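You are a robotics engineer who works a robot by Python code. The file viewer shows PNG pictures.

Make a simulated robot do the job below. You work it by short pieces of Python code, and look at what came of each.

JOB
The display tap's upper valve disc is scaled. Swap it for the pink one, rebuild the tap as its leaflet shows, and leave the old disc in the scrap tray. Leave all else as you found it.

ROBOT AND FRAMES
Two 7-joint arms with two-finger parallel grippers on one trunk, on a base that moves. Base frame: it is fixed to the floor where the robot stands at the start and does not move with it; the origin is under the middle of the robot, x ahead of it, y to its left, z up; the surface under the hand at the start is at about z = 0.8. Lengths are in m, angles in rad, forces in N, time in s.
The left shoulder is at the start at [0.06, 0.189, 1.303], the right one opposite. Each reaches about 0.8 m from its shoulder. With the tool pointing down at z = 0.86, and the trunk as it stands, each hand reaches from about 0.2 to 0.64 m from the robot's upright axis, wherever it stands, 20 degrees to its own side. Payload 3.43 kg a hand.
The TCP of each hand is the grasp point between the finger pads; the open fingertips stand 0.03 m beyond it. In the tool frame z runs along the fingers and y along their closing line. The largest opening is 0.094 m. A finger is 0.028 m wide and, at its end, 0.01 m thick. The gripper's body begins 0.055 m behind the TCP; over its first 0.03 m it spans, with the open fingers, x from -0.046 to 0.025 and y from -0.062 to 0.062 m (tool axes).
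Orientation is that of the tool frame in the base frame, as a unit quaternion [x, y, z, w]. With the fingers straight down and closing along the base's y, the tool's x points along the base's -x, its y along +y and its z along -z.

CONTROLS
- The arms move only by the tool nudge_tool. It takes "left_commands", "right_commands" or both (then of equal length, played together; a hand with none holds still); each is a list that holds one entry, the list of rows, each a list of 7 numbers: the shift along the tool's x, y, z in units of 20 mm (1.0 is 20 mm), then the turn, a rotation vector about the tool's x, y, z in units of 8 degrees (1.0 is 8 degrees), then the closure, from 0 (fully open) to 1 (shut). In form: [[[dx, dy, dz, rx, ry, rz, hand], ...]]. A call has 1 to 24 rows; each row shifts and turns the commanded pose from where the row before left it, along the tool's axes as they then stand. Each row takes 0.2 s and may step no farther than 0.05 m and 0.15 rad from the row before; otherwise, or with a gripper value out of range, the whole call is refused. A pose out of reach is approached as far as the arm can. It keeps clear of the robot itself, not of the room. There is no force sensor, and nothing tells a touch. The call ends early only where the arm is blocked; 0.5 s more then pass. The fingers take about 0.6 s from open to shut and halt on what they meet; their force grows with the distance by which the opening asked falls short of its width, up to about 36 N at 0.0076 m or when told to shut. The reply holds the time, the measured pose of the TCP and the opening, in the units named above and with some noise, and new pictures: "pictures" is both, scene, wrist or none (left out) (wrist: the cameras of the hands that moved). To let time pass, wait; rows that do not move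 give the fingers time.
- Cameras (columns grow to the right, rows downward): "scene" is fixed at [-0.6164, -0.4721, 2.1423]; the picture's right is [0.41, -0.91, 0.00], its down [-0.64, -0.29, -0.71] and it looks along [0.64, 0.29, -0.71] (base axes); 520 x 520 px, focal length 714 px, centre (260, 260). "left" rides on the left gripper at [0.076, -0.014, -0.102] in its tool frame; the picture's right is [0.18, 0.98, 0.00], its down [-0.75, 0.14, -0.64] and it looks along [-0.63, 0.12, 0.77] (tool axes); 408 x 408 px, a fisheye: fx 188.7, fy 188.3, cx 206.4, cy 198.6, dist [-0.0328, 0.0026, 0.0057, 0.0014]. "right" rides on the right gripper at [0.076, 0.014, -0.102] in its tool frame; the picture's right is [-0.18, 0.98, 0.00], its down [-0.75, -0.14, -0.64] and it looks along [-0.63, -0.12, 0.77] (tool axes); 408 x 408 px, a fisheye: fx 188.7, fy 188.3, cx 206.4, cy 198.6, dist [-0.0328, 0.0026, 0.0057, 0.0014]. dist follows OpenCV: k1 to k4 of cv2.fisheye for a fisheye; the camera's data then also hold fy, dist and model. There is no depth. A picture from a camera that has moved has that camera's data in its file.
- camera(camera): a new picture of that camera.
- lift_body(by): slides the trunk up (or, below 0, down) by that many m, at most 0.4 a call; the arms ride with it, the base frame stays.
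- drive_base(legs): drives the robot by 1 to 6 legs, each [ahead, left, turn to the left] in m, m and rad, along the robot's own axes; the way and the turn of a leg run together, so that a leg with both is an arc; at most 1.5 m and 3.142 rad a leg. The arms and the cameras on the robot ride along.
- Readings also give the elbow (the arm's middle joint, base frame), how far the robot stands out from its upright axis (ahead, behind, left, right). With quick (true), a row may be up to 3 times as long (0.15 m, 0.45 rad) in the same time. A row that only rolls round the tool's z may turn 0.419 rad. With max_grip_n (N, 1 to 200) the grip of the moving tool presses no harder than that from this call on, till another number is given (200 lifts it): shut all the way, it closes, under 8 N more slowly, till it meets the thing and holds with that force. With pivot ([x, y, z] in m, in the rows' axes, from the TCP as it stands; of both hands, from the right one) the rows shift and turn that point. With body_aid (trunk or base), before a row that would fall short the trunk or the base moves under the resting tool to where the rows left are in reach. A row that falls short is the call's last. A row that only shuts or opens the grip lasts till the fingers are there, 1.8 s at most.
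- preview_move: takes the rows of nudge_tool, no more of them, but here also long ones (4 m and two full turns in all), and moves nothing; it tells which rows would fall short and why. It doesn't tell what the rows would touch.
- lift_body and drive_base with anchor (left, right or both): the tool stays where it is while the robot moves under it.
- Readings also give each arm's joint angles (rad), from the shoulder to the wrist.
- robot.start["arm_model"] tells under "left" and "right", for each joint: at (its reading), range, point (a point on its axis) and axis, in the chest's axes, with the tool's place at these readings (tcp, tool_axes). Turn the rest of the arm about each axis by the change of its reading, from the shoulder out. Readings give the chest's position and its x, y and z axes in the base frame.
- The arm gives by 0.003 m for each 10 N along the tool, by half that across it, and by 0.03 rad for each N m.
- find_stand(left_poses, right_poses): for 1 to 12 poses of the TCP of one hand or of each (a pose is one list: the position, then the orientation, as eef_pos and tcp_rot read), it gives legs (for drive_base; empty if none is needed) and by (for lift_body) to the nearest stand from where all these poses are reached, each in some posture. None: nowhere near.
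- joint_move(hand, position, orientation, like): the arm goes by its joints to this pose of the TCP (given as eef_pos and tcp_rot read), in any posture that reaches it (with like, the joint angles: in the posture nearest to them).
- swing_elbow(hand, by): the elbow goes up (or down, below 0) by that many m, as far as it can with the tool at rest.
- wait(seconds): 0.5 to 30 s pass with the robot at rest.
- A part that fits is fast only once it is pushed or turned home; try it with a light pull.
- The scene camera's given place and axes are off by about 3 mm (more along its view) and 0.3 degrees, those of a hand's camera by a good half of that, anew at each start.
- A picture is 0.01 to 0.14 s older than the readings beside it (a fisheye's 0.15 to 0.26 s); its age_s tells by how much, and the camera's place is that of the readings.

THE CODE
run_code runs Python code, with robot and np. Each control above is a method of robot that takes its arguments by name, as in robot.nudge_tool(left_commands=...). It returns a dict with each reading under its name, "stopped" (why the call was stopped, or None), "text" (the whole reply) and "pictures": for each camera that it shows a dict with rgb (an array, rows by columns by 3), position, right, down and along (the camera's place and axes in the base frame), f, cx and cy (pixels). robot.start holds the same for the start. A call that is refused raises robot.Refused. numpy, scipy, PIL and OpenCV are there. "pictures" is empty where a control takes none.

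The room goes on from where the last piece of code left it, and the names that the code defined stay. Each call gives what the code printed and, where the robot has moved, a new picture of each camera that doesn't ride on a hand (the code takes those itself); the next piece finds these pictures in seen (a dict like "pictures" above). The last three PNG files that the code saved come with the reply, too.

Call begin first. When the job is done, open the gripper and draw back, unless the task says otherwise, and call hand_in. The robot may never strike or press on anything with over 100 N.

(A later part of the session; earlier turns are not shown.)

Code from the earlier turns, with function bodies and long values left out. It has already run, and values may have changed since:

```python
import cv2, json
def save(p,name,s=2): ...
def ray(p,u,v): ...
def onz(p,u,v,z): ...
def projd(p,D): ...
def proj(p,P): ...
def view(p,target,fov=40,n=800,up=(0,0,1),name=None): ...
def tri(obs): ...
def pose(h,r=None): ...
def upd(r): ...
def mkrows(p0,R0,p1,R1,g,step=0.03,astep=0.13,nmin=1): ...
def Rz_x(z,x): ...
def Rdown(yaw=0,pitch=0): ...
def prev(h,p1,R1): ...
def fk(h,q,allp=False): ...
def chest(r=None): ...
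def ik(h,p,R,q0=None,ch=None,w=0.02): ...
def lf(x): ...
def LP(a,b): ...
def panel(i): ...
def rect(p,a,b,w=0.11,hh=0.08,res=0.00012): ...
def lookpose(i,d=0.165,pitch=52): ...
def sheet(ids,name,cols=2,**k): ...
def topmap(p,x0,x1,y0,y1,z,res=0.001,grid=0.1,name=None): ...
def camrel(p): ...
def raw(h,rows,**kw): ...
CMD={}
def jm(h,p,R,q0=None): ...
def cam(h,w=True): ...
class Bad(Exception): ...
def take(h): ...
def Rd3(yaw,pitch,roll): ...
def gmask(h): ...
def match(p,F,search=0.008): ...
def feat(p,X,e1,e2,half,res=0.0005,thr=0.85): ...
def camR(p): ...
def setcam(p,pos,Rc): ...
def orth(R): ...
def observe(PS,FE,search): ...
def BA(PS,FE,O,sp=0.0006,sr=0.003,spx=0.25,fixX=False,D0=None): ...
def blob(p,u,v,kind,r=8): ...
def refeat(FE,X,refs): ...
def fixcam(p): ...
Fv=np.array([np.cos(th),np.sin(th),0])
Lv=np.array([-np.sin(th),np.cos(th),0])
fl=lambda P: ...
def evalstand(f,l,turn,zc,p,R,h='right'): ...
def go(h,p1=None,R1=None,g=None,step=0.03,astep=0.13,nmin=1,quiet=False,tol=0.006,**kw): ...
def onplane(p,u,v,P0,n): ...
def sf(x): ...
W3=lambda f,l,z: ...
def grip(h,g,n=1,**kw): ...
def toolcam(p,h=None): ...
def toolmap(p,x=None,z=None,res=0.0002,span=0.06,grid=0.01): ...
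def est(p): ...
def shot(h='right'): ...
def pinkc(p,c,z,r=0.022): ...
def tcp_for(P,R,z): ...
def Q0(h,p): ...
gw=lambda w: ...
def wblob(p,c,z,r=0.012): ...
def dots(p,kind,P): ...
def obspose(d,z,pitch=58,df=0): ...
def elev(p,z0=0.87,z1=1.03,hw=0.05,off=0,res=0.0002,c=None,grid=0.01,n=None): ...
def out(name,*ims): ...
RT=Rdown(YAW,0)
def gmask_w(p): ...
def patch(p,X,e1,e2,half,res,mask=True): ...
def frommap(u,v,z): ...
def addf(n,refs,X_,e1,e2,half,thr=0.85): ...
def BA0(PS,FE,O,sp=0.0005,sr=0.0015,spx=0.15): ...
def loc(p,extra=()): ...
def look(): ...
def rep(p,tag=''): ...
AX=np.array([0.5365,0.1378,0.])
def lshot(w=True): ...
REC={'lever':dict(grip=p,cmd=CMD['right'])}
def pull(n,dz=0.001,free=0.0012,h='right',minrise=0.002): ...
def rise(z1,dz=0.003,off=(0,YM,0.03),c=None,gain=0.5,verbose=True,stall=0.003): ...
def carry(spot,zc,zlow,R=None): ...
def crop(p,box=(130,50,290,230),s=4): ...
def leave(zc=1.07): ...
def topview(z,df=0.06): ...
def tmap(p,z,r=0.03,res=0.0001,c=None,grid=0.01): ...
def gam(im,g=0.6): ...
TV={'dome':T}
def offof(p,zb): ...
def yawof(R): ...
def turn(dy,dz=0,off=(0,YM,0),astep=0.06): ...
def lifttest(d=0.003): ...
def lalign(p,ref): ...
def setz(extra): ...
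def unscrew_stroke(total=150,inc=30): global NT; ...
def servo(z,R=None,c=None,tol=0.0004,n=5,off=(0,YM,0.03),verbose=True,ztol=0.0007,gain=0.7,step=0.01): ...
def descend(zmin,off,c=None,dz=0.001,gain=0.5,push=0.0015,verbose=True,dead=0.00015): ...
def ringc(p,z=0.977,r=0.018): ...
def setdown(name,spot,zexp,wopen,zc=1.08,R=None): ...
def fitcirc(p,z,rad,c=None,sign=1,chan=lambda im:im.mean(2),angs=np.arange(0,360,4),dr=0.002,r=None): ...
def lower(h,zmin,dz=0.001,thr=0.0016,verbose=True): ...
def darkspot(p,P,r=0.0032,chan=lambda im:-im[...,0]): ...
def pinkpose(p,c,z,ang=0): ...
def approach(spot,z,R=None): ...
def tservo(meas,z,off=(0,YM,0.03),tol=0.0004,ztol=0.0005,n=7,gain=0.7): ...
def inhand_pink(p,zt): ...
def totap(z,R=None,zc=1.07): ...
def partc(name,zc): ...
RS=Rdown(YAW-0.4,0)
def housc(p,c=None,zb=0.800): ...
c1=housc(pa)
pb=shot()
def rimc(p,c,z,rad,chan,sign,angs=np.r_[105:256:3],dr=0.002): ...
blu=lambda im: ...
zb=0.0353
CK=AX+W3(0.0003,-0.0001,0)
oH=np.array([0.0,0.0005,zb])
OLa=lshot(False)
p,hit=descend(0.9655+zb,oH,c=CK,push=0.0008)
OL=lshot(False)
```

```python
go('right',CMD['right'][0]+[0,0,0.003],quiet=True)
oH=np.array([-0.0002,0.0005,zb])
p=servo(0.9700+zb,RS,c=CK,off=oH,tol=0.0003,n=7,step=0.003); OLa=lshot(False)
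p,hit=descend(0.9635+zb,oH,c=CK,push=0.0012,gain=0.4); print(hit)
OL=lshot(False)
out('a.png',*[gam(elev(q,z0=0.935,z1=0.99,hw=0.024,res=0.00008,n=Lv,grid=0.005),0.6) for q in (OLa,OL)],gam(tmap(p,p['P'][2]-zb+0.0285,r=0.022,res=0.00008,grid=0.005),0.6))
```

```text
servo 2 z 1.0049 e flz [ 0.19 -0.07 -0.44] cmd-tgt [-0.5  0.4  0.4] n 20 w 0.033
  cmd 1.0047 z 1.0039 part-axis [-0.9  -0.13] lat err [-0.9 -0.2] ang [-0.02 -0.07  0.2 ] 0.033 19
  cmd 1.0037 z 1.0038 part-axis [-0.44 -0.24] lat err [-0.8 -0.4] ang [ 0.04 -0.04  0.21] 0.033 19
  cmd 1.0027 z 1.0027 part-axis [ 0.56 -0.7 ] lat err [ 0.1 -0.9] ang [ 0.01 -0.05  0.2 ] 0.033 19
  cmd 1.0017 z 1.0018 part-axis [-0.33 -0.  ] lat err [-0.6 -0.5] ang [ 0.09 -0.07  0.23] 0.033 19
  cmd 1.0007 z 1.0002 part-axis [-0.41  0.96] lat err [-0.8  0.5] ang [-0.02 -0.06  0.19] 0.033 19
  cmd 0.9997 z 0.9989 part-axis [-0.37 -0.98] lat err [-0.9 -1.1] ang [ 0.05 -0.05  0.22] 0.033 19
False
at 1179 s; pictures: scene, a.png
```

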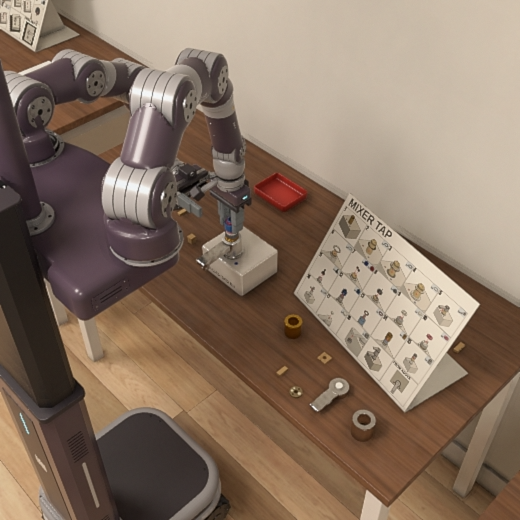

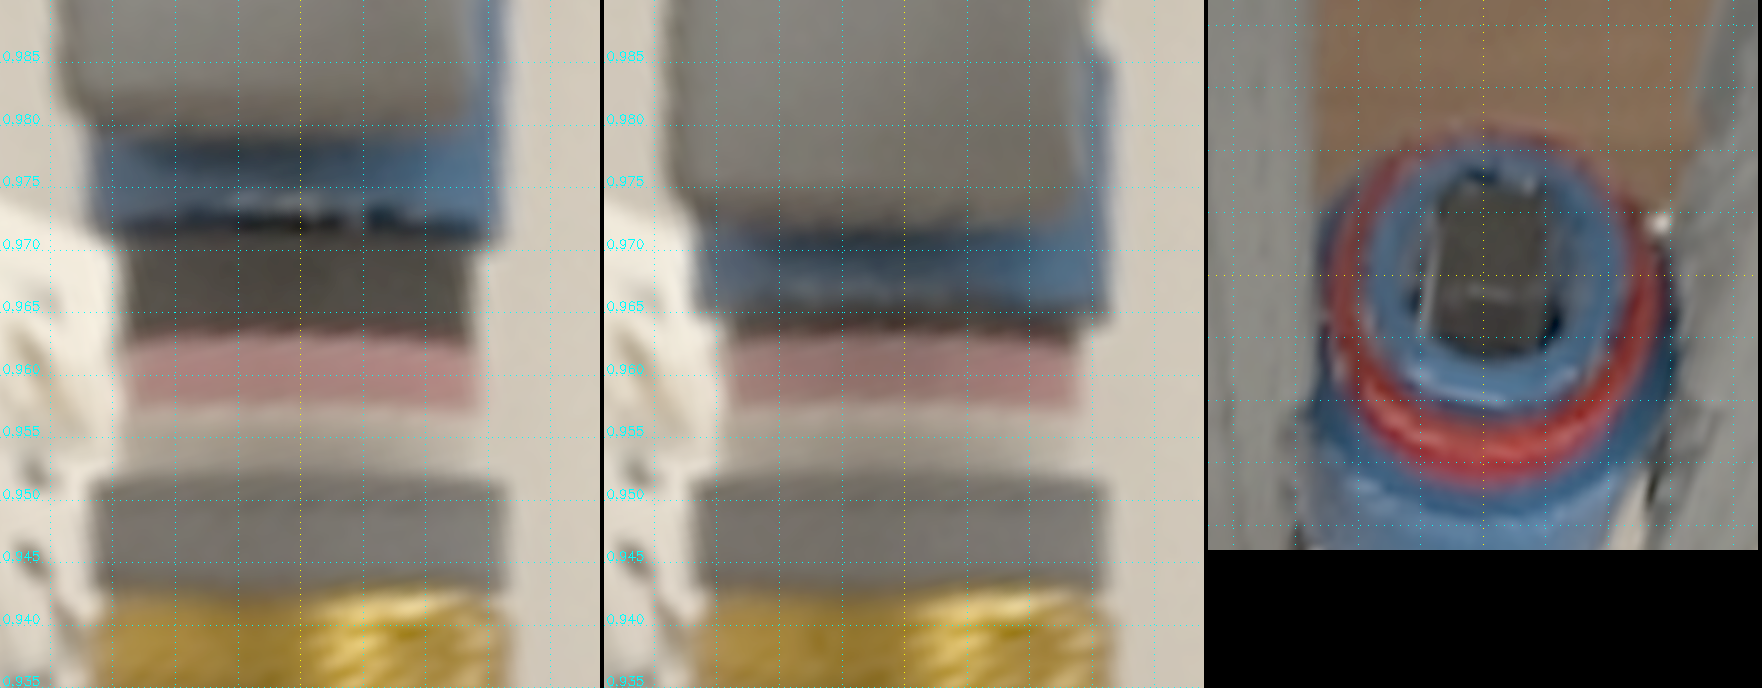

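```python
p,hit=descend(0.949+zb,oH,c=CK,push=0.0012,gain=0.35); print(hit,'bottom',p['P'][2]-zb)
OL=lshot(False)
out('a.png',gam(elev(OL,z0=0.93,z1=0.985,hw=0.024,res=0.00008,n=Lv,grid=0.005),0.6),gam(tmap(p,p['P'][2]-zb+0.0285,r=0.022,res=0.00008,grid=0.005),0.6))
```

```text
cmd 0.9987 z 0.9979 part-axis [ 0.72 -0.28] lat err [ 0.  -0.8] ang [ 0.04 -0.05  0.21] 0.033 19
  cmd 0.9977 z 0.9972 part-axis [0.22 0.91] lat err [-0.2  0.3] ang [ 0.06 -0.02  0.2 ] 0.033 18
  cmd 0.9967 z 0.9961 part-axis [-0.09  0.34] lat err [-0.4  0.1] ang [ 0.03 -0.03  0.2 ] 0.033 18
  cmd 0.9957 z 0.9956 part-axis [-0.42  0.93] lat err [-0.8  0.8] ang [-0.   -0.08  0.21] 0.033 18
  cmd 0.9947 z 0.9955 part-axis [-0.01  0.06] lat err [-0.6  0.2] ang [ 0.04 -0.08  0.21] 0.033 18
  cmd 0.9937 z 0.9954 part-axis [0.11 0.05] lat err [-0.4  0.3] ang [-0.04 -0.08  0.18] 0.033 18
True bottom 0.9601362674424943
at 1185 s; pictures: scene, a.png
```

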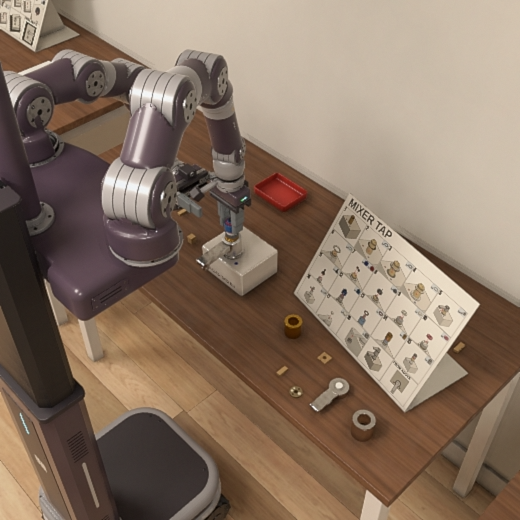

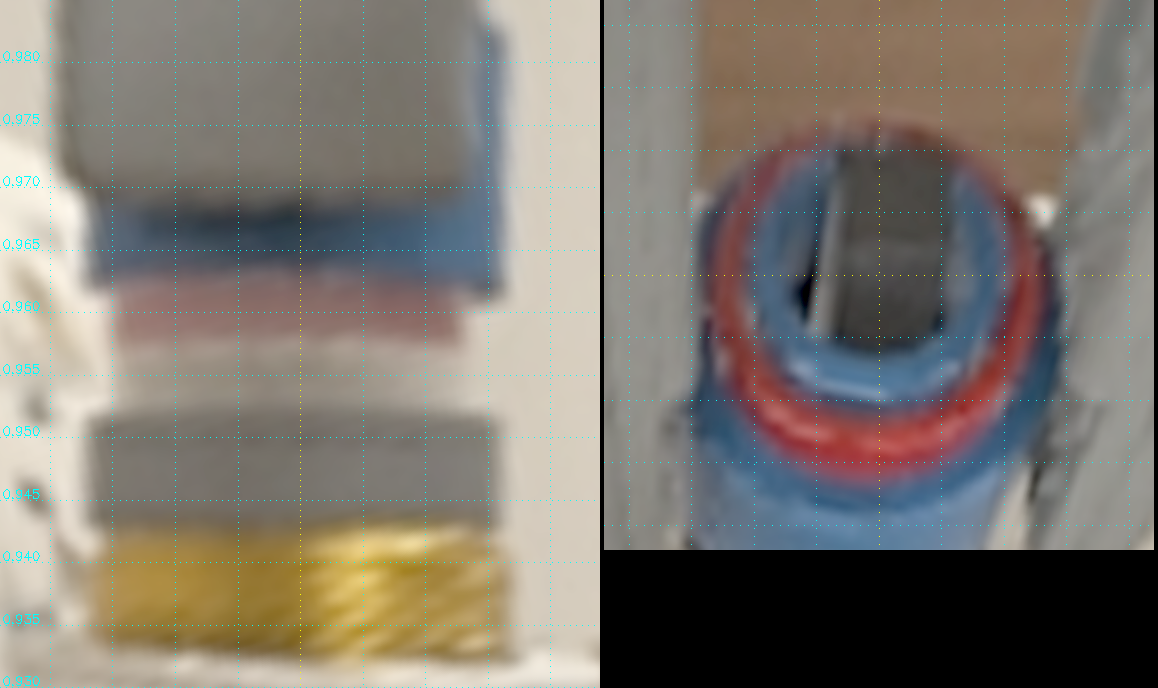

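```python
go('right',CMD['right'][0]+[0,0,0.0025],quiet=True)
CK2=CK+W3(0.0006,0,0)
p=servo(0.9618+zb,RS,c=CK2,off=oH,tol=0.0004,n=4,step=0.003,gain=0.5)
p,hit=descend(0.949+zb,oH,c=CK2,push=0.0012,gain=0.35); print(hit,'bottom',p['P'][2]-zb)
OL=lshot(False)
out('a.png',gam(elev(OL,z0=0.93,z1=0.985,hw=0.024,res=0.00008,n=Lv,grid=0.005),0.6),gam(tmap(p,p['P'][2]-zb+0.0285,r=0.022,res=0.00008,grid=0.005),0.6))
```

```text
servo 1 z 0.9967 e flz [-0.19 -0.28 -0.42] cmd-tgt [ 0.7 -0.1  0. ] n 19 w 0.033
  cmd 0.9961 z 0.9958 part-axis [0.12 0.43] lat err [0.  0.3] ang [ 0.02 -0.01  0.19] 0.033 18
  cmd 0.9951 z 0.9953 part-axis [ 0.06 -0.08] lat err [-0. -0.] ang [-0.03 -0.02  0.19] 0.033 18
  cmd 0.9941 z 0.9936 part-axis [ 1.   -0.89] lat err [ 0.9 -0.9] ang [ 0.08 -0.05  0.23] 0.033 18
  cmd 0.9931 z 0.9918 part-axis [ 1.22 -0.37] lat err [ 1.5 -0.7] ang [ 0.02 -0.07  0.22] 0.033 18
  cmd 0.9921 z 0.9922 part-axis [ 0.23 -0.25] lat err [ 0.9 -0.7] ang [ 0.05 -0.04  0.21] 0.033 18
  cmd 0.9911 z 0.9905 part-axis [-0.56 -0.09] lat err [ 0.2 -0.6] ang [-0.01 -0.08  0.2 ] 0.033 18
  cmd 0.9901 z 0.9905 part-axis [-0.45 -0.1 ] lat err [ 0.1 -0.6] ang [-0.02 -0.07  0.2 ] 0.033 18
  cmd 0.9891 z 0.9904 part-axis [-0.22 -0.04] lat err [ 0.1 -0.6] ang [-0.03 -0.14  0.2 ] 0.033 18
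True bottom 0.9550589828513846
at 1196 s; pictures: scene, a.png
```

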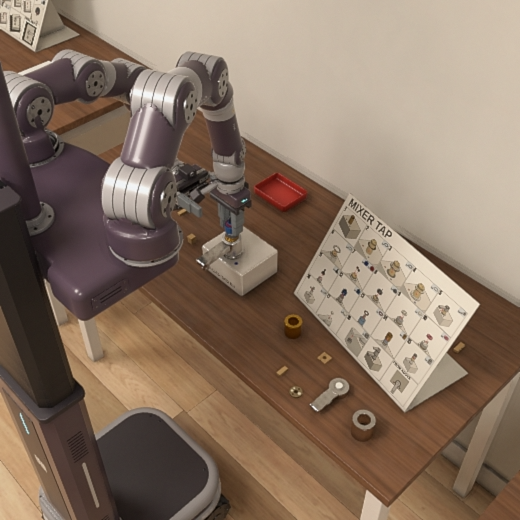

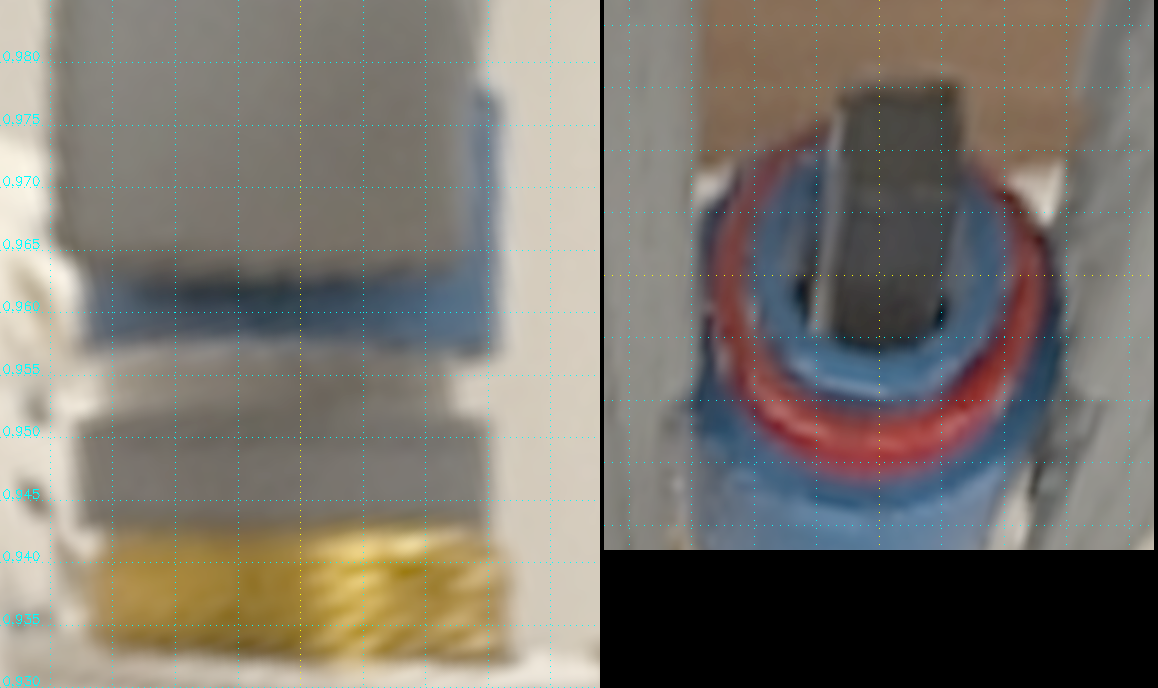

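```python
go('right',CMD['right'][0]+[0,0,0.0022],quiet=True)
CK3=CK+W3(0.0012,0,0)
go('right',CMD['right'][0]+W3(0.0008,0,0),quiet=True); rep(look())
p,hit=descend(0.948+zb,oH,c=CK3,push=0.0012,gain=0.3); print(hit,'bottom',p['P'][2]-zb)
OL=lshot(False)
out('a.png',gam(elev(OL,z0=0.93,z1=0.985,hw=0.024,res=0.00008,n=Lv,grid=0.005),0.6),gam(tmap(p,0.9415,r=0.026,res=0.00008,grid=0.005),0.6))
```

```text
z 0.9910 err flz [ 0.4 -0.4 -0.3] tip-axis [1.4 0.3] ang [ 0.02 -0.05  0.21] w 0.033 n 18
  cmd 0.9903 z 0.9903 part-axis [-0.23 -0.52] lat err [ 0.  -1.1] ang [ 0.04 -0.05  0.22] 0.033 18
  cmd 0.9893 z 0.9892 part-axis [0.07 0.37] lat err [ 0.3 -0.3] ang [ 0.02 -0.03  0.2 ] 0.033 18
  cmd 0.9883 z 0.9884 part-axis [0.41 0.39] lat err [ 0.6 -0.2] ang [ 0.03 -0.04  0.21] 0.033 18
  cmd 0.9873 z 0.9867 part-axis [0.7  0.49] lat err [1.1 0.1] ang [-0.03 -0.04  0.2 ] 0.033 18
  cmd 0.9863 z 0.9860 part-axis [-0.37  0.58] lat err [0.2 0.3] ang [ 0.   -0.06  0.21] 0.033 18
  cmd 0.9853 z 0.9857 part-axis [-0.28  0.39] lat err [0.2 0.3] ang [-0.04  0.06  0.21] 0.033 18
  cmd 0.9843 z 0.9856 part-axis [-0.24  0.5 ] lat err [0.2 0.5] ang [-0.05  0.08  0.2 ] 0.033 18
True bottom 0.9502537945017492
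at 1205 s; pictures: scene, a.png
```

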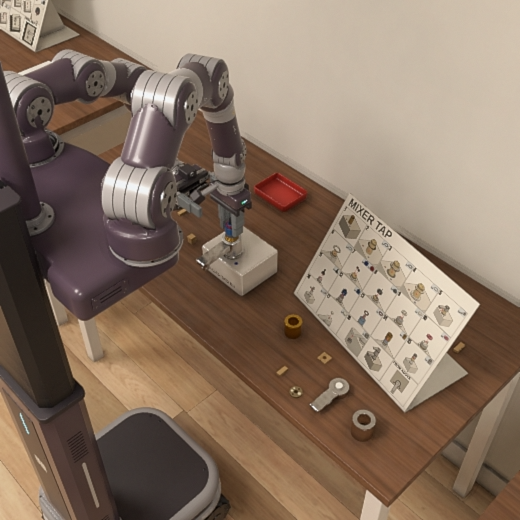

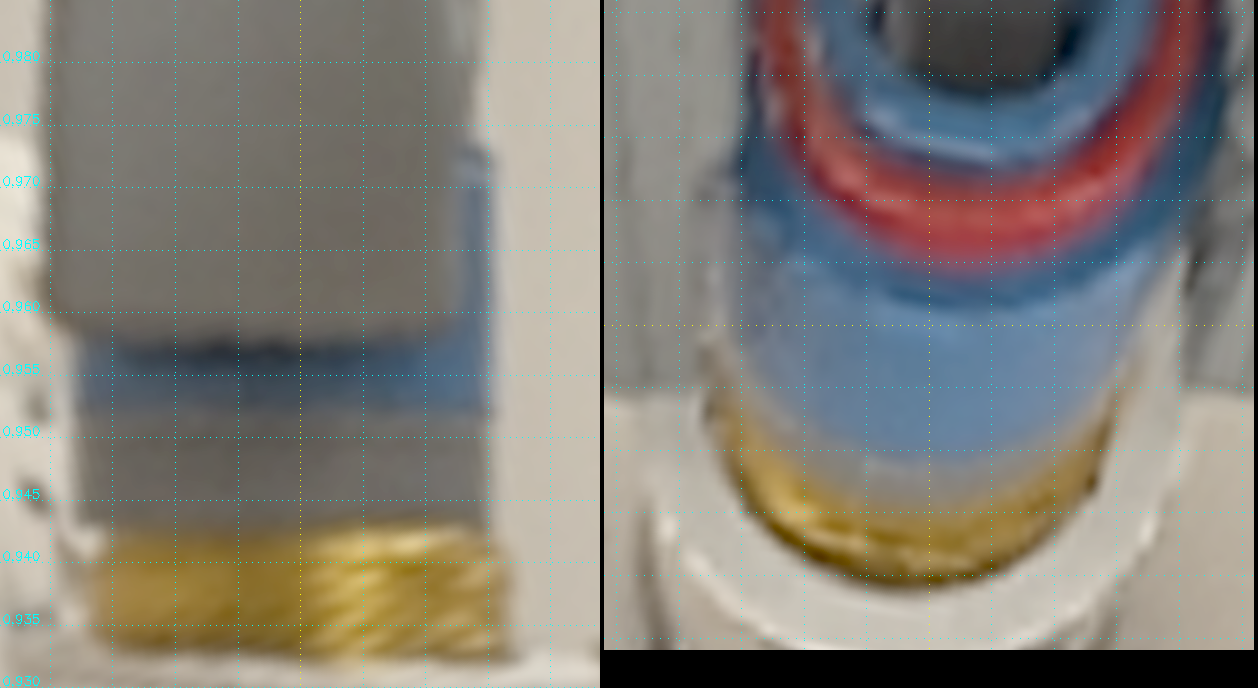

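```python
grip('right',1.0,max_grip_n=36)
for i in range(4):
    go('right',CMD['right'][0]-[0,0,0.001],quiet=True,tol=0.02); p=look(); rep(p,'press')
z0=p['P'][2]; go('right',[*CMD['right'][0][:2],z0],quiet=True,step=0.002); p=look(); rep(p,'neutral'); OLa=lshot(False)
go('right',[*CMD['right'][0][:2],z0+0.0028],quiet=True,step=0.001); p=look(); rep(p,'lift'); OL=lshot(False)
out('a.png',*[gam(elev(q,z0=0.93,z1=0.985,hw=0.024,res=0.00008,n=Lv,grid=0.005),0.6) for q in (OLa,OL)])
```

```text
press z 0.9855 err flz [0.3 0.5 2.2] tip-axis [1.1 0.6] ang [-0.03  0.13  0.2 ] w 0.0324 n 18
press z 0.9856 err flz [0.3 0.4 3.3] tip-axis [1.1 0.5] ang [-0.07  0.19  0.21] w 0.0324 n 18
press z 0.9855 err flz [0.4 0.5 4.2] tip-axis [1.2 0.6] ang [0.03 0.19 0.23] w 0.0324 n 18
press z 0.9854 err flz [0.6 0.4 5.1] tip-axis [1.4 0.5] ang [-0.05  0.32  0.25] w 0.0324 n 18
neutral z 0.9857 err flz [0.5 0.2 0.3] tip-axis [1.3 0.3] ang [-0.01  0.15  0.19] w 0.0324 n 18
lift z 0.9875 err flz [ 0.9 -0.1 -0.7] tip-axis [ 1.6 -0.1] ang [-0.06  0.31  0.22] w 0.0324 n 18
at 1212 s; pictures: scene, a.png
```

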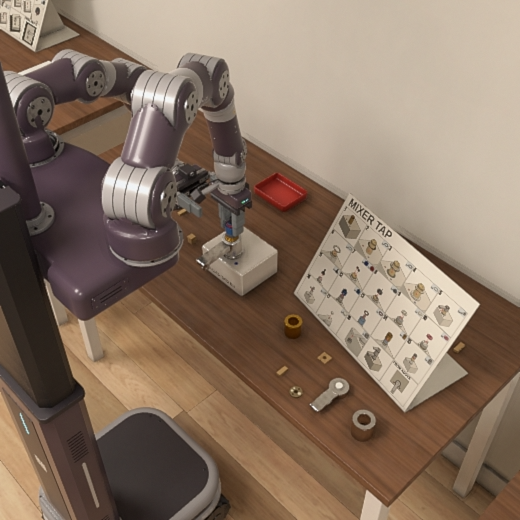

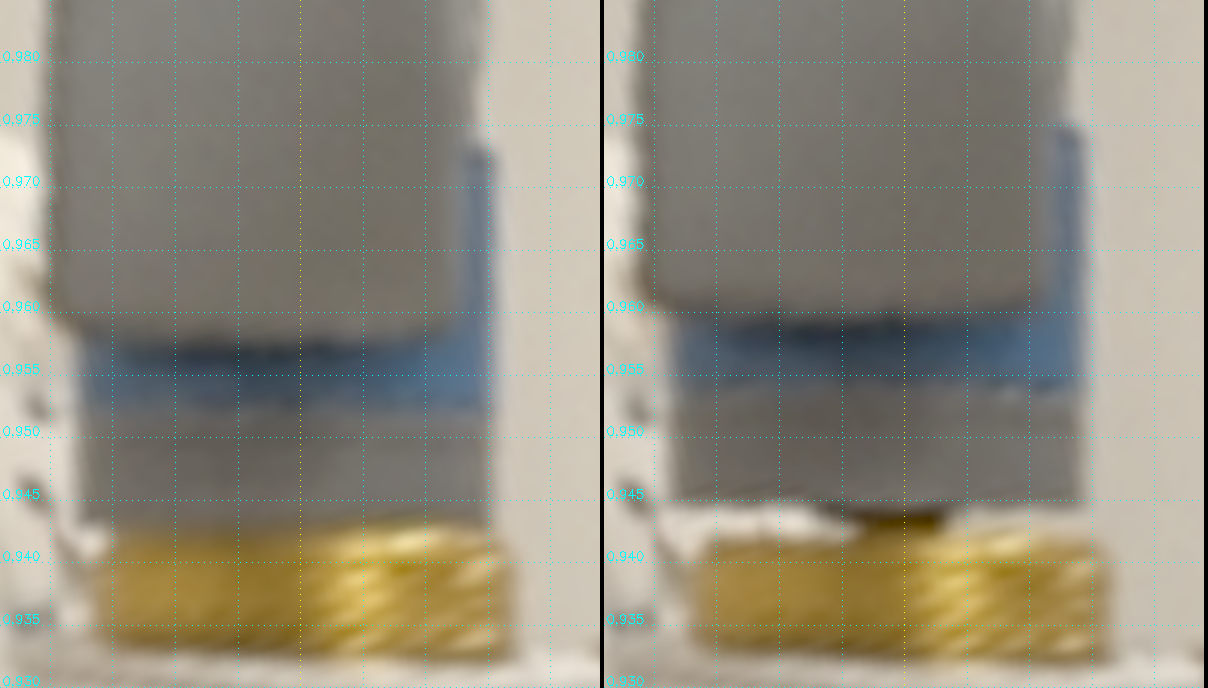

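```python
p=rise(0.997,dz=0.003,off=oH,c=CK3,gain=0.3,verbose=False); OLa=lshot(False)
go('right',CMD['right'][0]+[0,0,0.022],quiet=True,step=0.005); p=look(); OL=lshot(False)
out('a.png',*[gam(elev(q,z0=0.93,z1=0.985,hw=0.024,res=0.00008,n=Lv,grid=0.005),0.6) for q in (OLa,OL)],gam(tmap(p,0.9415,r=0.026,res=0.00008,grid=0.005),0.7))
```

```text
at 1218 s; pictures: scene, a.png
```

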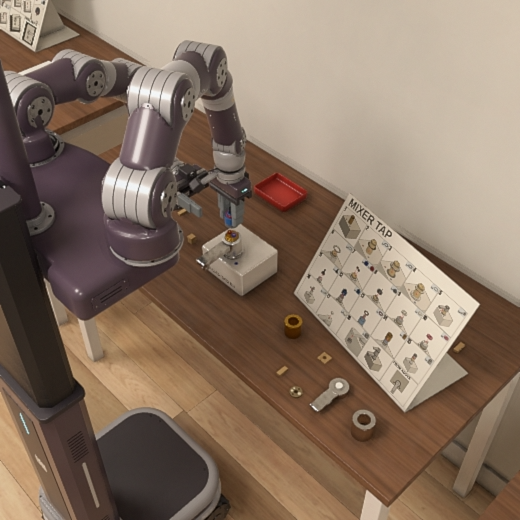

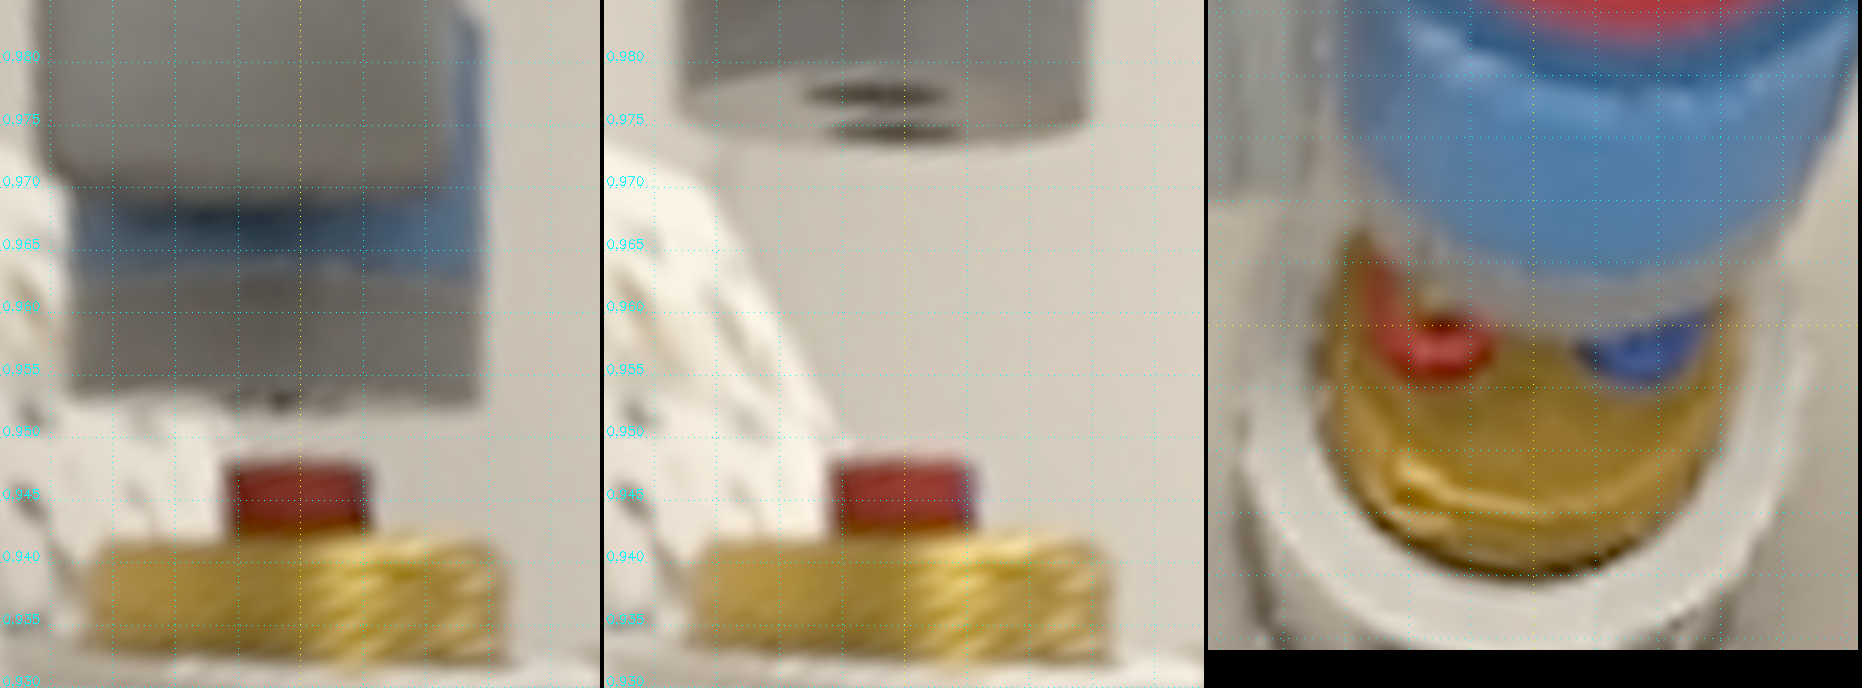

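```python
CC=AX+W3(-0.0001,-0.0001,0); zB=0.9856-0.9420   # TCP height above the base's underside
p=servo(0.9505+zB,RS,c=CC,off=oH,tol=0.0003,n=8,step=0.004); OLa=lshot(False)
p,hit=descend(0.9395+zB,oH,c=CC,push=0.001,gain=0.4); print(hit,'underside',p['P'][2]-zB)
OL=lshot(False)
out('a.png',*[gam(elev(q,z0=0.93,z1=0.985,hw=0.024,res=0.00008,n=Lv,grid=0.005),0.6) for q in (OLa,OL)],gam(tmap(p,0.9415,r=0.026,res=0.00008,grid=0.005),0.7))
```

```text
servo 6 z 0.9938 e flz [-0.02 -0.23 -0.28] cmd-tgt [-0.9 -0.1  1. ] n 18 w 0.0324
  cmd 0.9941 z 0.9938 part-axis [-0.11 -0.29] lat err [-0.1 -0.4] ang [-0.04  0.13  0.21] 0.0324 18
  cmd 0.9931 z 0.9924 part-axis [-0.01  0.13] lat err [ 0.  -0.1] ang [-0.04  0.17  0.22] 0.0324 18
  cmd 0.9921 z 0.9911 part-axis [0.47 0.33] lat err [0.5 0.1] ang [-0.08  0.15  0.2 ] 0.0324 18
  cmd 0.9911 z 0.9899 part-axis [ 0.17 -0.3 ] lat err [ 0.4 -0.4] ang [-0.09  0.12  0.2 ] 0.0324 18
  cmd 0.9901 z 0.9902 part-axis [-0.13  0.41] lat err [0.2 0.2] ang [-0.06  0.18  0.2 ] 0.0324 18
  cmd 0.9891 z 0.9881 part-axis [-0.54 -0.23] lat err [-0.3 -0.2] ang [-0.07  0.18  0.2 ] 0.0324 18
  cmd 0.9881 z 0.9871 part-axis [-0.13 -0.09] lat err [-0.1 -0.2] ang [-0.08  0.17  0.18] 0.0324 18
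  cmd 0.9871 z 0.9871 part-axis [-0.14 -0.09] lat err [-0.2 -0.2] ang [-0.07  0.17  0.19] 0.0324 18
  cmd 0.9861 z 0.9855 part-axis [ 0.05 -0.15] lat err [-0.1 -0.3] ang [-0.08  0.17  0.22] 0.0324 18
  cmd 0.9851 z 0.9855 part-axis [ 0.02 -0.27] lat err [-0.1 -0.5] ang [-0.01  0.11  0.21] 0.0324 18
  cmd 0.9841 z 0.9853 part-axis [ 0.   -0.14] lat err [-0.2 -0.5] ang [-0.08 -0.04  0.16] 0.0324 18
True underside 0.9417237764378841
at 1237 s; pictures: scene, a.png
```

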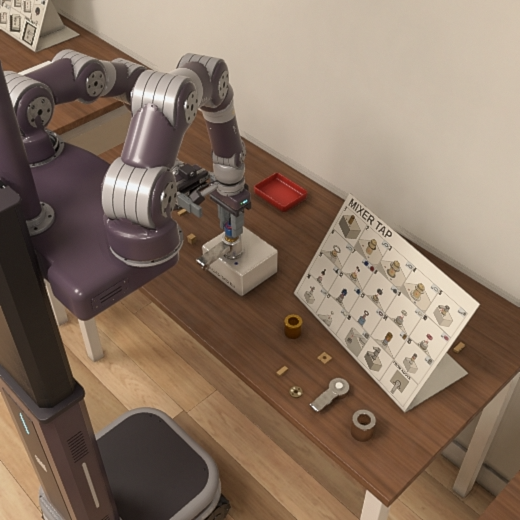

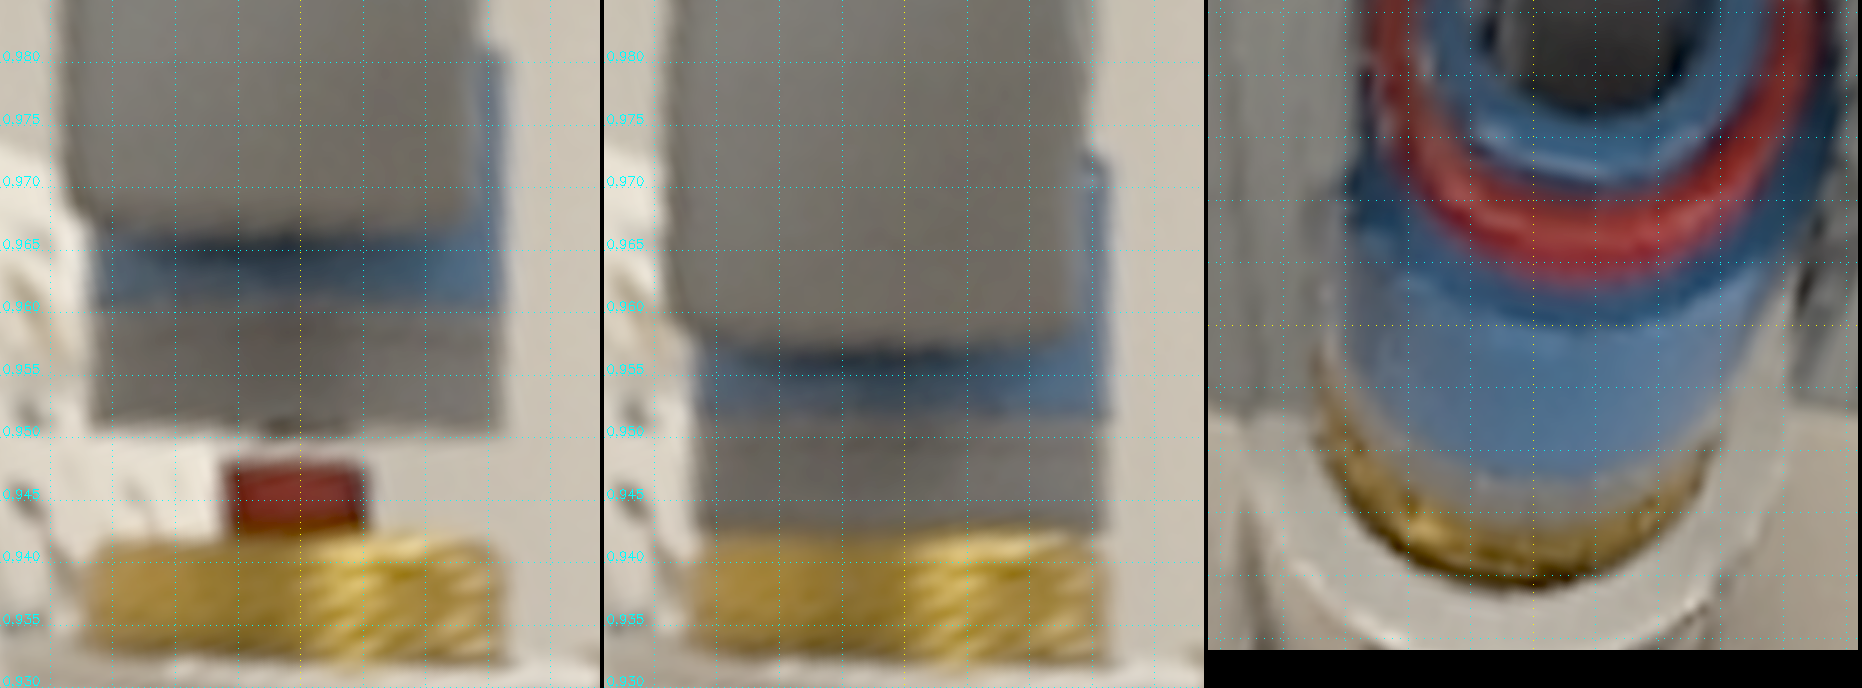

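```python
go('right',CMD['right'][0]+[0,0,0.0008],quiet=True); grip('right',gw(0.040)); grip('right',gw(0.060))
go('right',CMD['right'][0]+[0,0,0.05],quiet=True,step=0.008); p=look(); TV['ring4']=p
T=topview(1.035,df=0.076); TV['ring3']=T; OL=lshot(False); TV['ringL2']=OL
print(ringc(T),ringc(TV['ring']))
print('housing',fitcirc(T,0.9725,0.0168,sign=1,dr=0.0015,chan=lambda im:im[...,0])[0]*1000,'white ring',fitcirc(T,0.932,0.0238,sign=-1,dr=0.0015)[0]*1000)
out('a.png',gam(tmap(T,0.9945,r=0.02,res=0.00007,grid=0.005),0.55),gam(tmap(p,0.9945,r=0.02,res=0.00007,grid=0.005),0.55),gam(elev(OL,z0=0.925,z1=1.0,hw=0.026,res=0.00013,n=Lv,grid=0.005),0.6))
```

```text
(array([12.17, -0.3 , -0.32]), 72) (array([12.16,  0.69,  0.46]), 72)
housing [16.8058 -0.1107 -0.2374] white ring [23.8311 -0.5678  0.2917]
at 1243 s; pictures: scene, a.png
```

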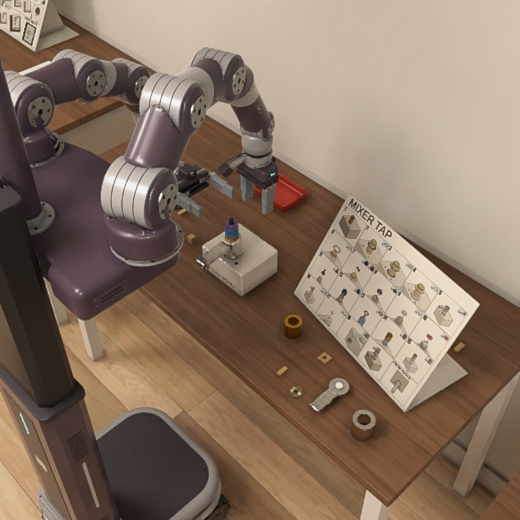

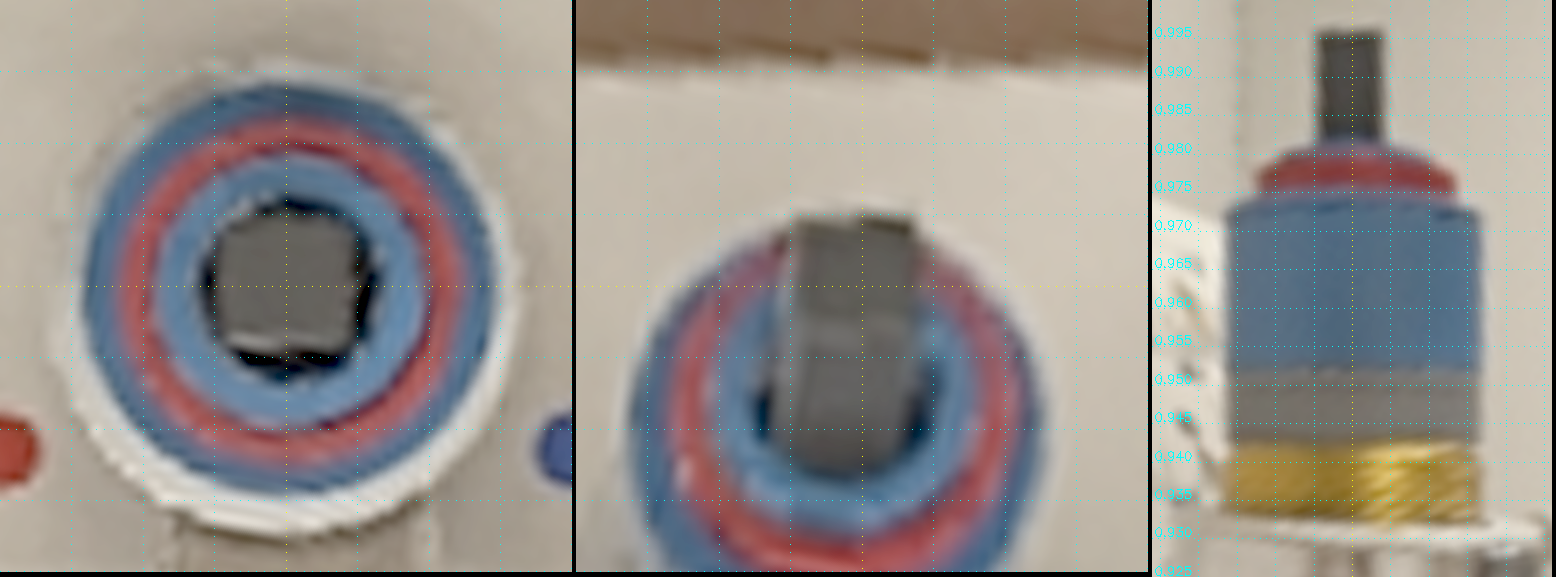

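```python
cn_=partc('nut',0.8455)
approach(cn_+W3(0.04,-0.0147,0),0.92); pa=shot()
yel=lambda im:(im[...,1]-im[...,2])*1.5
def nutc(p,c,z=0.8455):
    c=np.array([c[0],c[1],z])
    for _ in range(2):
        x,n_,rs=fitcirc(p,z,0.0143,c=c,sign=1,chan=yel,dr=0.002); c=c+W3(x[1],x[2],0)
    return c,x[0]
c1,r1=nutc(pa,cn_); print(fl(c1-cn_)*1000,r1)
go('right',tcp_for(c1,RT,0.92),quiet=True); go('right',tcp_for(c1,RT,0.88),quiet=True,step=0.01)
p=tservo(lambda p:nutc(p,c1)[0],0.8545,tol=0.0005); c2,r2=nutc(p,c1); print(fl(c2-cn_)*1000,r2)
out('a.png',gam(tmap(pa,0.8455,r=0.026,res=0.0001,c=c1),0.6),gam(tmap(p,0.8455,r=0.026,res=0.0001,c=c2),0.6),gam(crop(REC['nut']['rel'],(170,125,245,210),6),0.6),gam(crop(p,(170,125,245,210),6),0.6))
```

```text
[-1.0018  0.1023  0.    ] 0.01330388121313959
tservo 4 z 0.8545 e flz [-0.06  0.13  0.  ] cmd-P [-0.9  0.4  0.7]
[-1.3501  0.6819  0.    ] 0.013349629493824667
at 1257 s; pictures: scene, a.png
```

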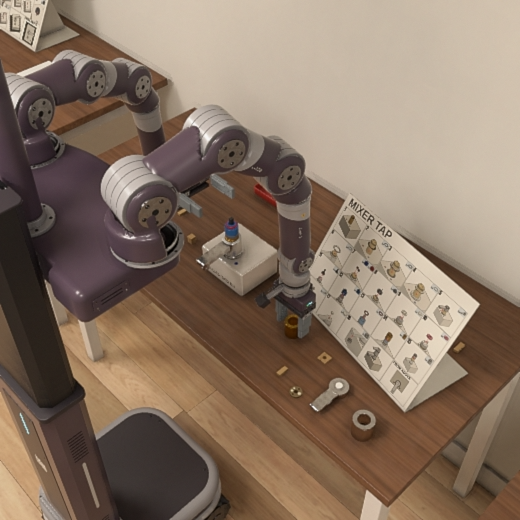

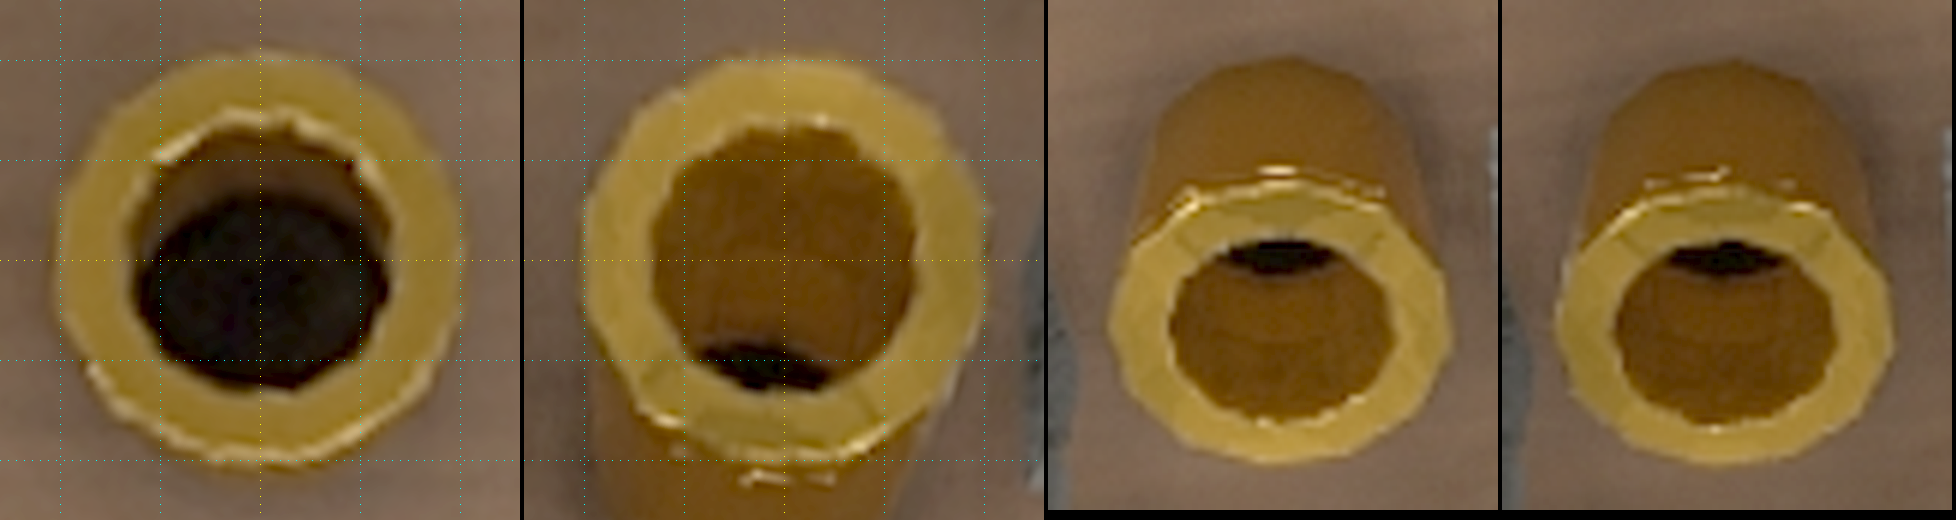

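```python
print(grip('right',1.0,max_grip_n=25)); p=shot(); print(p['P'][2]-0.8); zn=0.0545
cc,_=nutc(p,c2); oN=p['Rt'].T@(np.array([cc[0],cc[1],0.8])-p['P']); print(oN*1000); oN[2]=zn
go('right',CMD['right'][0]+[0,0,0.03],quiet=True,step=0.008)
CN=AX+W3(-0.0001,-0.0002,0)
totap(1.07,RS,zc=1.08); servo(1.06,RS,c=CN,off=oN,n=3); p=servo(0.981+zn,RS,c=CN,off=oN,tol=0.0004,n=5,step=0.004)
OL=lshot(False)
out('a.png',gam(elev(OL,z0=0.935,z1=1.005,hw=0.028,res=0.0001,n=Lv,grid=0.005),0.6),gam(tmap(p,p['P'][2]-zn,r=0.028,res=0.00008,grid=0.005),0.6))
```

```text
0.0408
0.05506401073134537
[ 0.0729  1.1366 55.0637]
servo 2 z 1.0597 e flz [ 0.34 -0.3  -0.27] cmd-tgt [0.5 1.  0.6] n 20 w 0.0408
servo 3 z 1.0362 e flz [ 0.06 -0.25  0.67] cmd-tgt [-0.7 -0.4  0.8] n 20 w 0.0408
at 1274 s; pictures: scene, a.png
```

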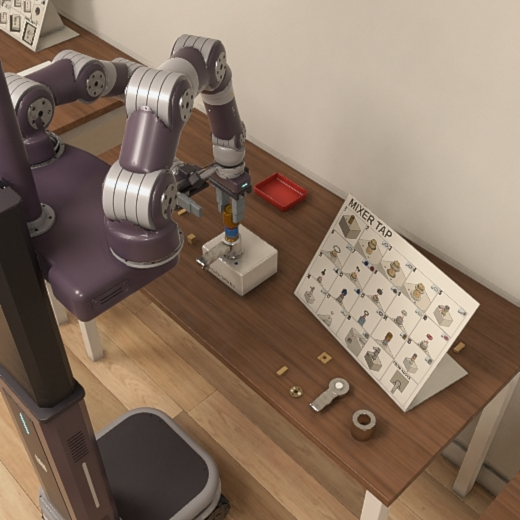

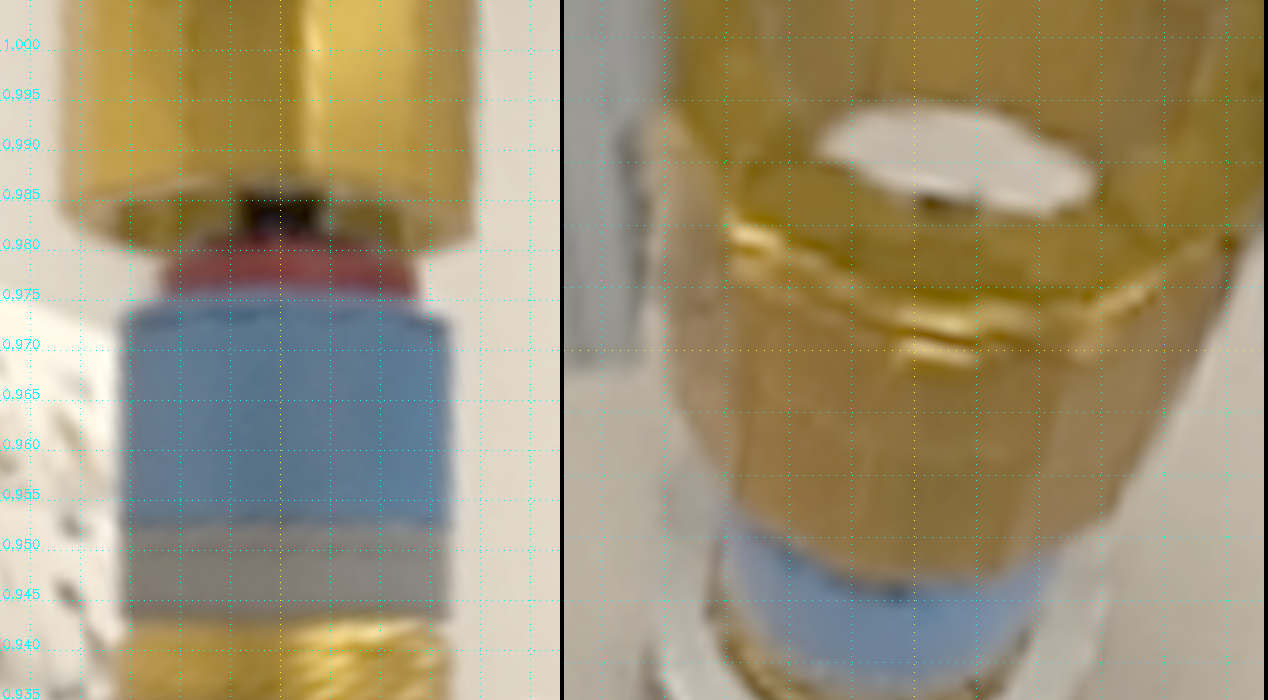

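```python
def edges(p,z0,z1,rad,dr=0.003,dz=0.002,chan=lambda im:im[...,2]):
    "silhouette edges of an upright body seen from the left; returns z, centre f (from AX), width"
    res=0.00005; im=elev(p,z0=z0,z1=z1,hw=rad+dr+0.001,res=res,n=Lv,grid=0).astype(np.float32); g=cv2.GaussianBlur(chan(im),(0,0),4); d=np.gradient(g,axis=1)
    u=np.arange(im.shape[1])*res-(rad+dr+0.001); o=[]; k=int(dz/res)
    for j in range(0,im.shape[0]-k+1,k):
        row=d[j:j+k].mean(0); e=[]
        for s_ in(-1,1):
            m=abs(u-s_*rad)<dr; w=s_*row*m; w=np.clip(w-0.6*w.max(),0,None); e.append((w*u).sum()/w.sum())
        o.append((z1-(j+k/2)*res,-(e[0]+e[1])/2*1000,(e[1]-e[0])*1000))
    return np.array(o)
print(edges(OL,0.984,1.026,0.0208,dz=0.004).round(3)); print(edges(OL,0.944,0.972,0.0168,dz=0.004,chan=lambda im:im[...,0]).round(3)); rep(p)
out('a.png',gam(elev(OL,z0=0.925,z1=1.05,hw=0.035,res=0.00014,n=Lv,grid=0.005),0.7))
```

```text
[[ 1.024  1.215 40.217]
 [ 1.02   1.247 40.947]
 [ 1.016  1.182 41.713]
 [ 1.012  1.099 41.797]
 [ 1.008  1.157 41.581]
 [ 1.004  1.085 41.843]
 [ 1.     1.151 41.672]
 [ 0.996  1.192 41.713]
 [ 0.992  1.361 41.463]
 [ 0.988  1.26  41.652]]
[[ 0.97  -0.435 33.47 ]
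 [ 0.966 -0.426 33.517]
 [ 0.962 -0.504 33.6  ]
 [ 0.958 -0.555 33.489]
 [ 0.954 -0.491 33.526]
 [ 0.95  -0.411 33.342]
 [ 0.946 -0.44  33.217]]
 z 1.0362 err flz [ 0.1 -0.5 -0.1] tip-axis [ 0.1 -1. ] ang [0.23 0.04 0.27] w 0.0408 n 20
at 1274 s; pictures: a.png
```

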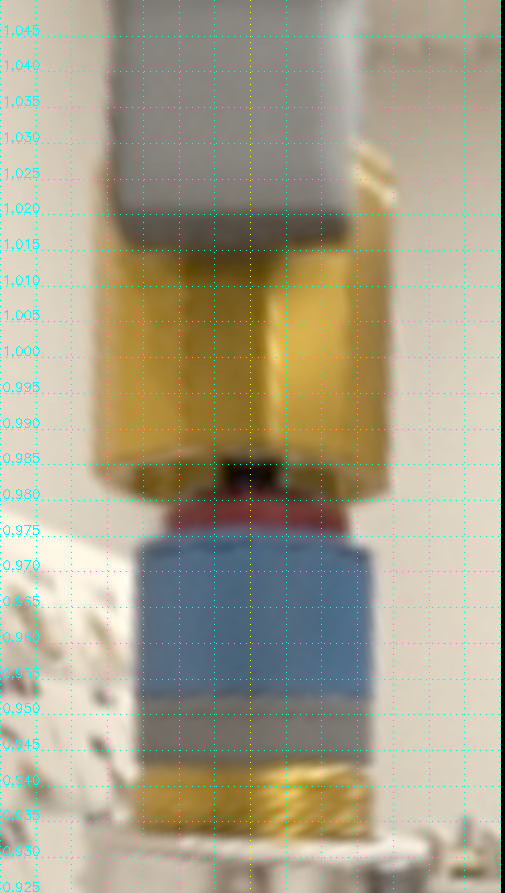

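```python
oN=np.array([-0.0015,0.00075,zn])
p=servo(0.976+zn,RS,c=CN,off=oN,tol=0.0003,n=7,step=0.003); OLa=lshot(False)
print(edges(OLa,0.98,1.004,0.0208,dz=0.004)[:,1].mean(),edges(OLa,0.944,0.968,0.0168,dz=0.004,chan=lambda im:im[...,0])[:,1].mean())
p,hit=descend(0.965+zn,oN,c=CN,push=0.001,gain=0.4); print(hit,'bottom',p['P'][2]-zn)
OL=lshot(False)
out('a.png',gam(elev(OL,z0=0.925,z1=1.0,hw=0.028,res=0.0001,n=Lv,grid=0.005),0.6),gam(tmap(p,p['P'][2]-zn,r=0.028,res=0.00008,grid=0.005),0.6))
```

```text
servo 6 z 1.0309 e flz [-0.61  0.3   0.4 ] cmd-tgt [ 0.4 -0.1  1.3] n 20 w 0.0408
-1.0248051513213472 -0.3991740776647951
  cmd 1.0308 z 1.0299 part-axis [ 0.52 -0.39] lat err [ 0.3 -0.5] ang [0.23 0.04 0.26] 0.0408 20
  cmd 1.0298 z 1.0279 part-axis [0.29 0.61] lat err [0.3 0.4] ang [0.14 0.03 0.23] 0.0408 20
  cmd 1.0288 z 1.0269 part-axis [0.57 0.4 ] lat err [0.7 0.5] ang [0.14 0.06 0.23] 0.0408 20
  cmd 1.0278 z 1.0262 part-axis [ 0.59 -0.28] lat err [ 1.  -0.1] ang [0.15 0.06 0.24] 0.0408 20
  cmd 1.0268 z 1.0246 part-axis [ 0.93 -0.12] lat err [1.5 0. ] ang [0.14 0.05 0.23] 0.0408 20
  cmd 1.0258 z 1.0247 part-axis [-0.62 -0.76] lat err [ 0.3 -0.7] ang [ 0.19 -0.    0.25] 0.0408 20
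  cmd 1.0248 z 1.0237 part-axis [-0.94 -0.05] lat err [-0.2 -0.3] ang [0.15 0.08 0.24] 0.0408 20
  cmd 1.0238 z 1.0234 part-axis [-0.31  0.07] lat err [ 0.  -0.2] ang [0.18 0.05 0.24] 0.0408 20
  cmd 1.0228 z 1.0218 part-axis [0.13 0.19] lat err [ 0.3 -0. ] ang [0.13 0.05 0.23] 0.0408 20
  cmd 1.0218 z 1.0218 part-axis [0.13 0.2 ] lat err [0.4 0.1] ang [0.13 0.05 0.23] 0.0408 20
  cmd 1.0208 z 1.0198 part-axis [-0.35  0.04] lat err [-0. -0.] ang [0.15 0.05 0.23] 0.0408 20
  cmd 1.0198 z 1.0195 part-axis [-0.35 -0.6 ] lat err [-0.2 -0.7] ang [0.23 0.05 0.27] 0.0408 20
False bottom 0.9650134697233754
at 1293 s; pictures: scene, a.png
```

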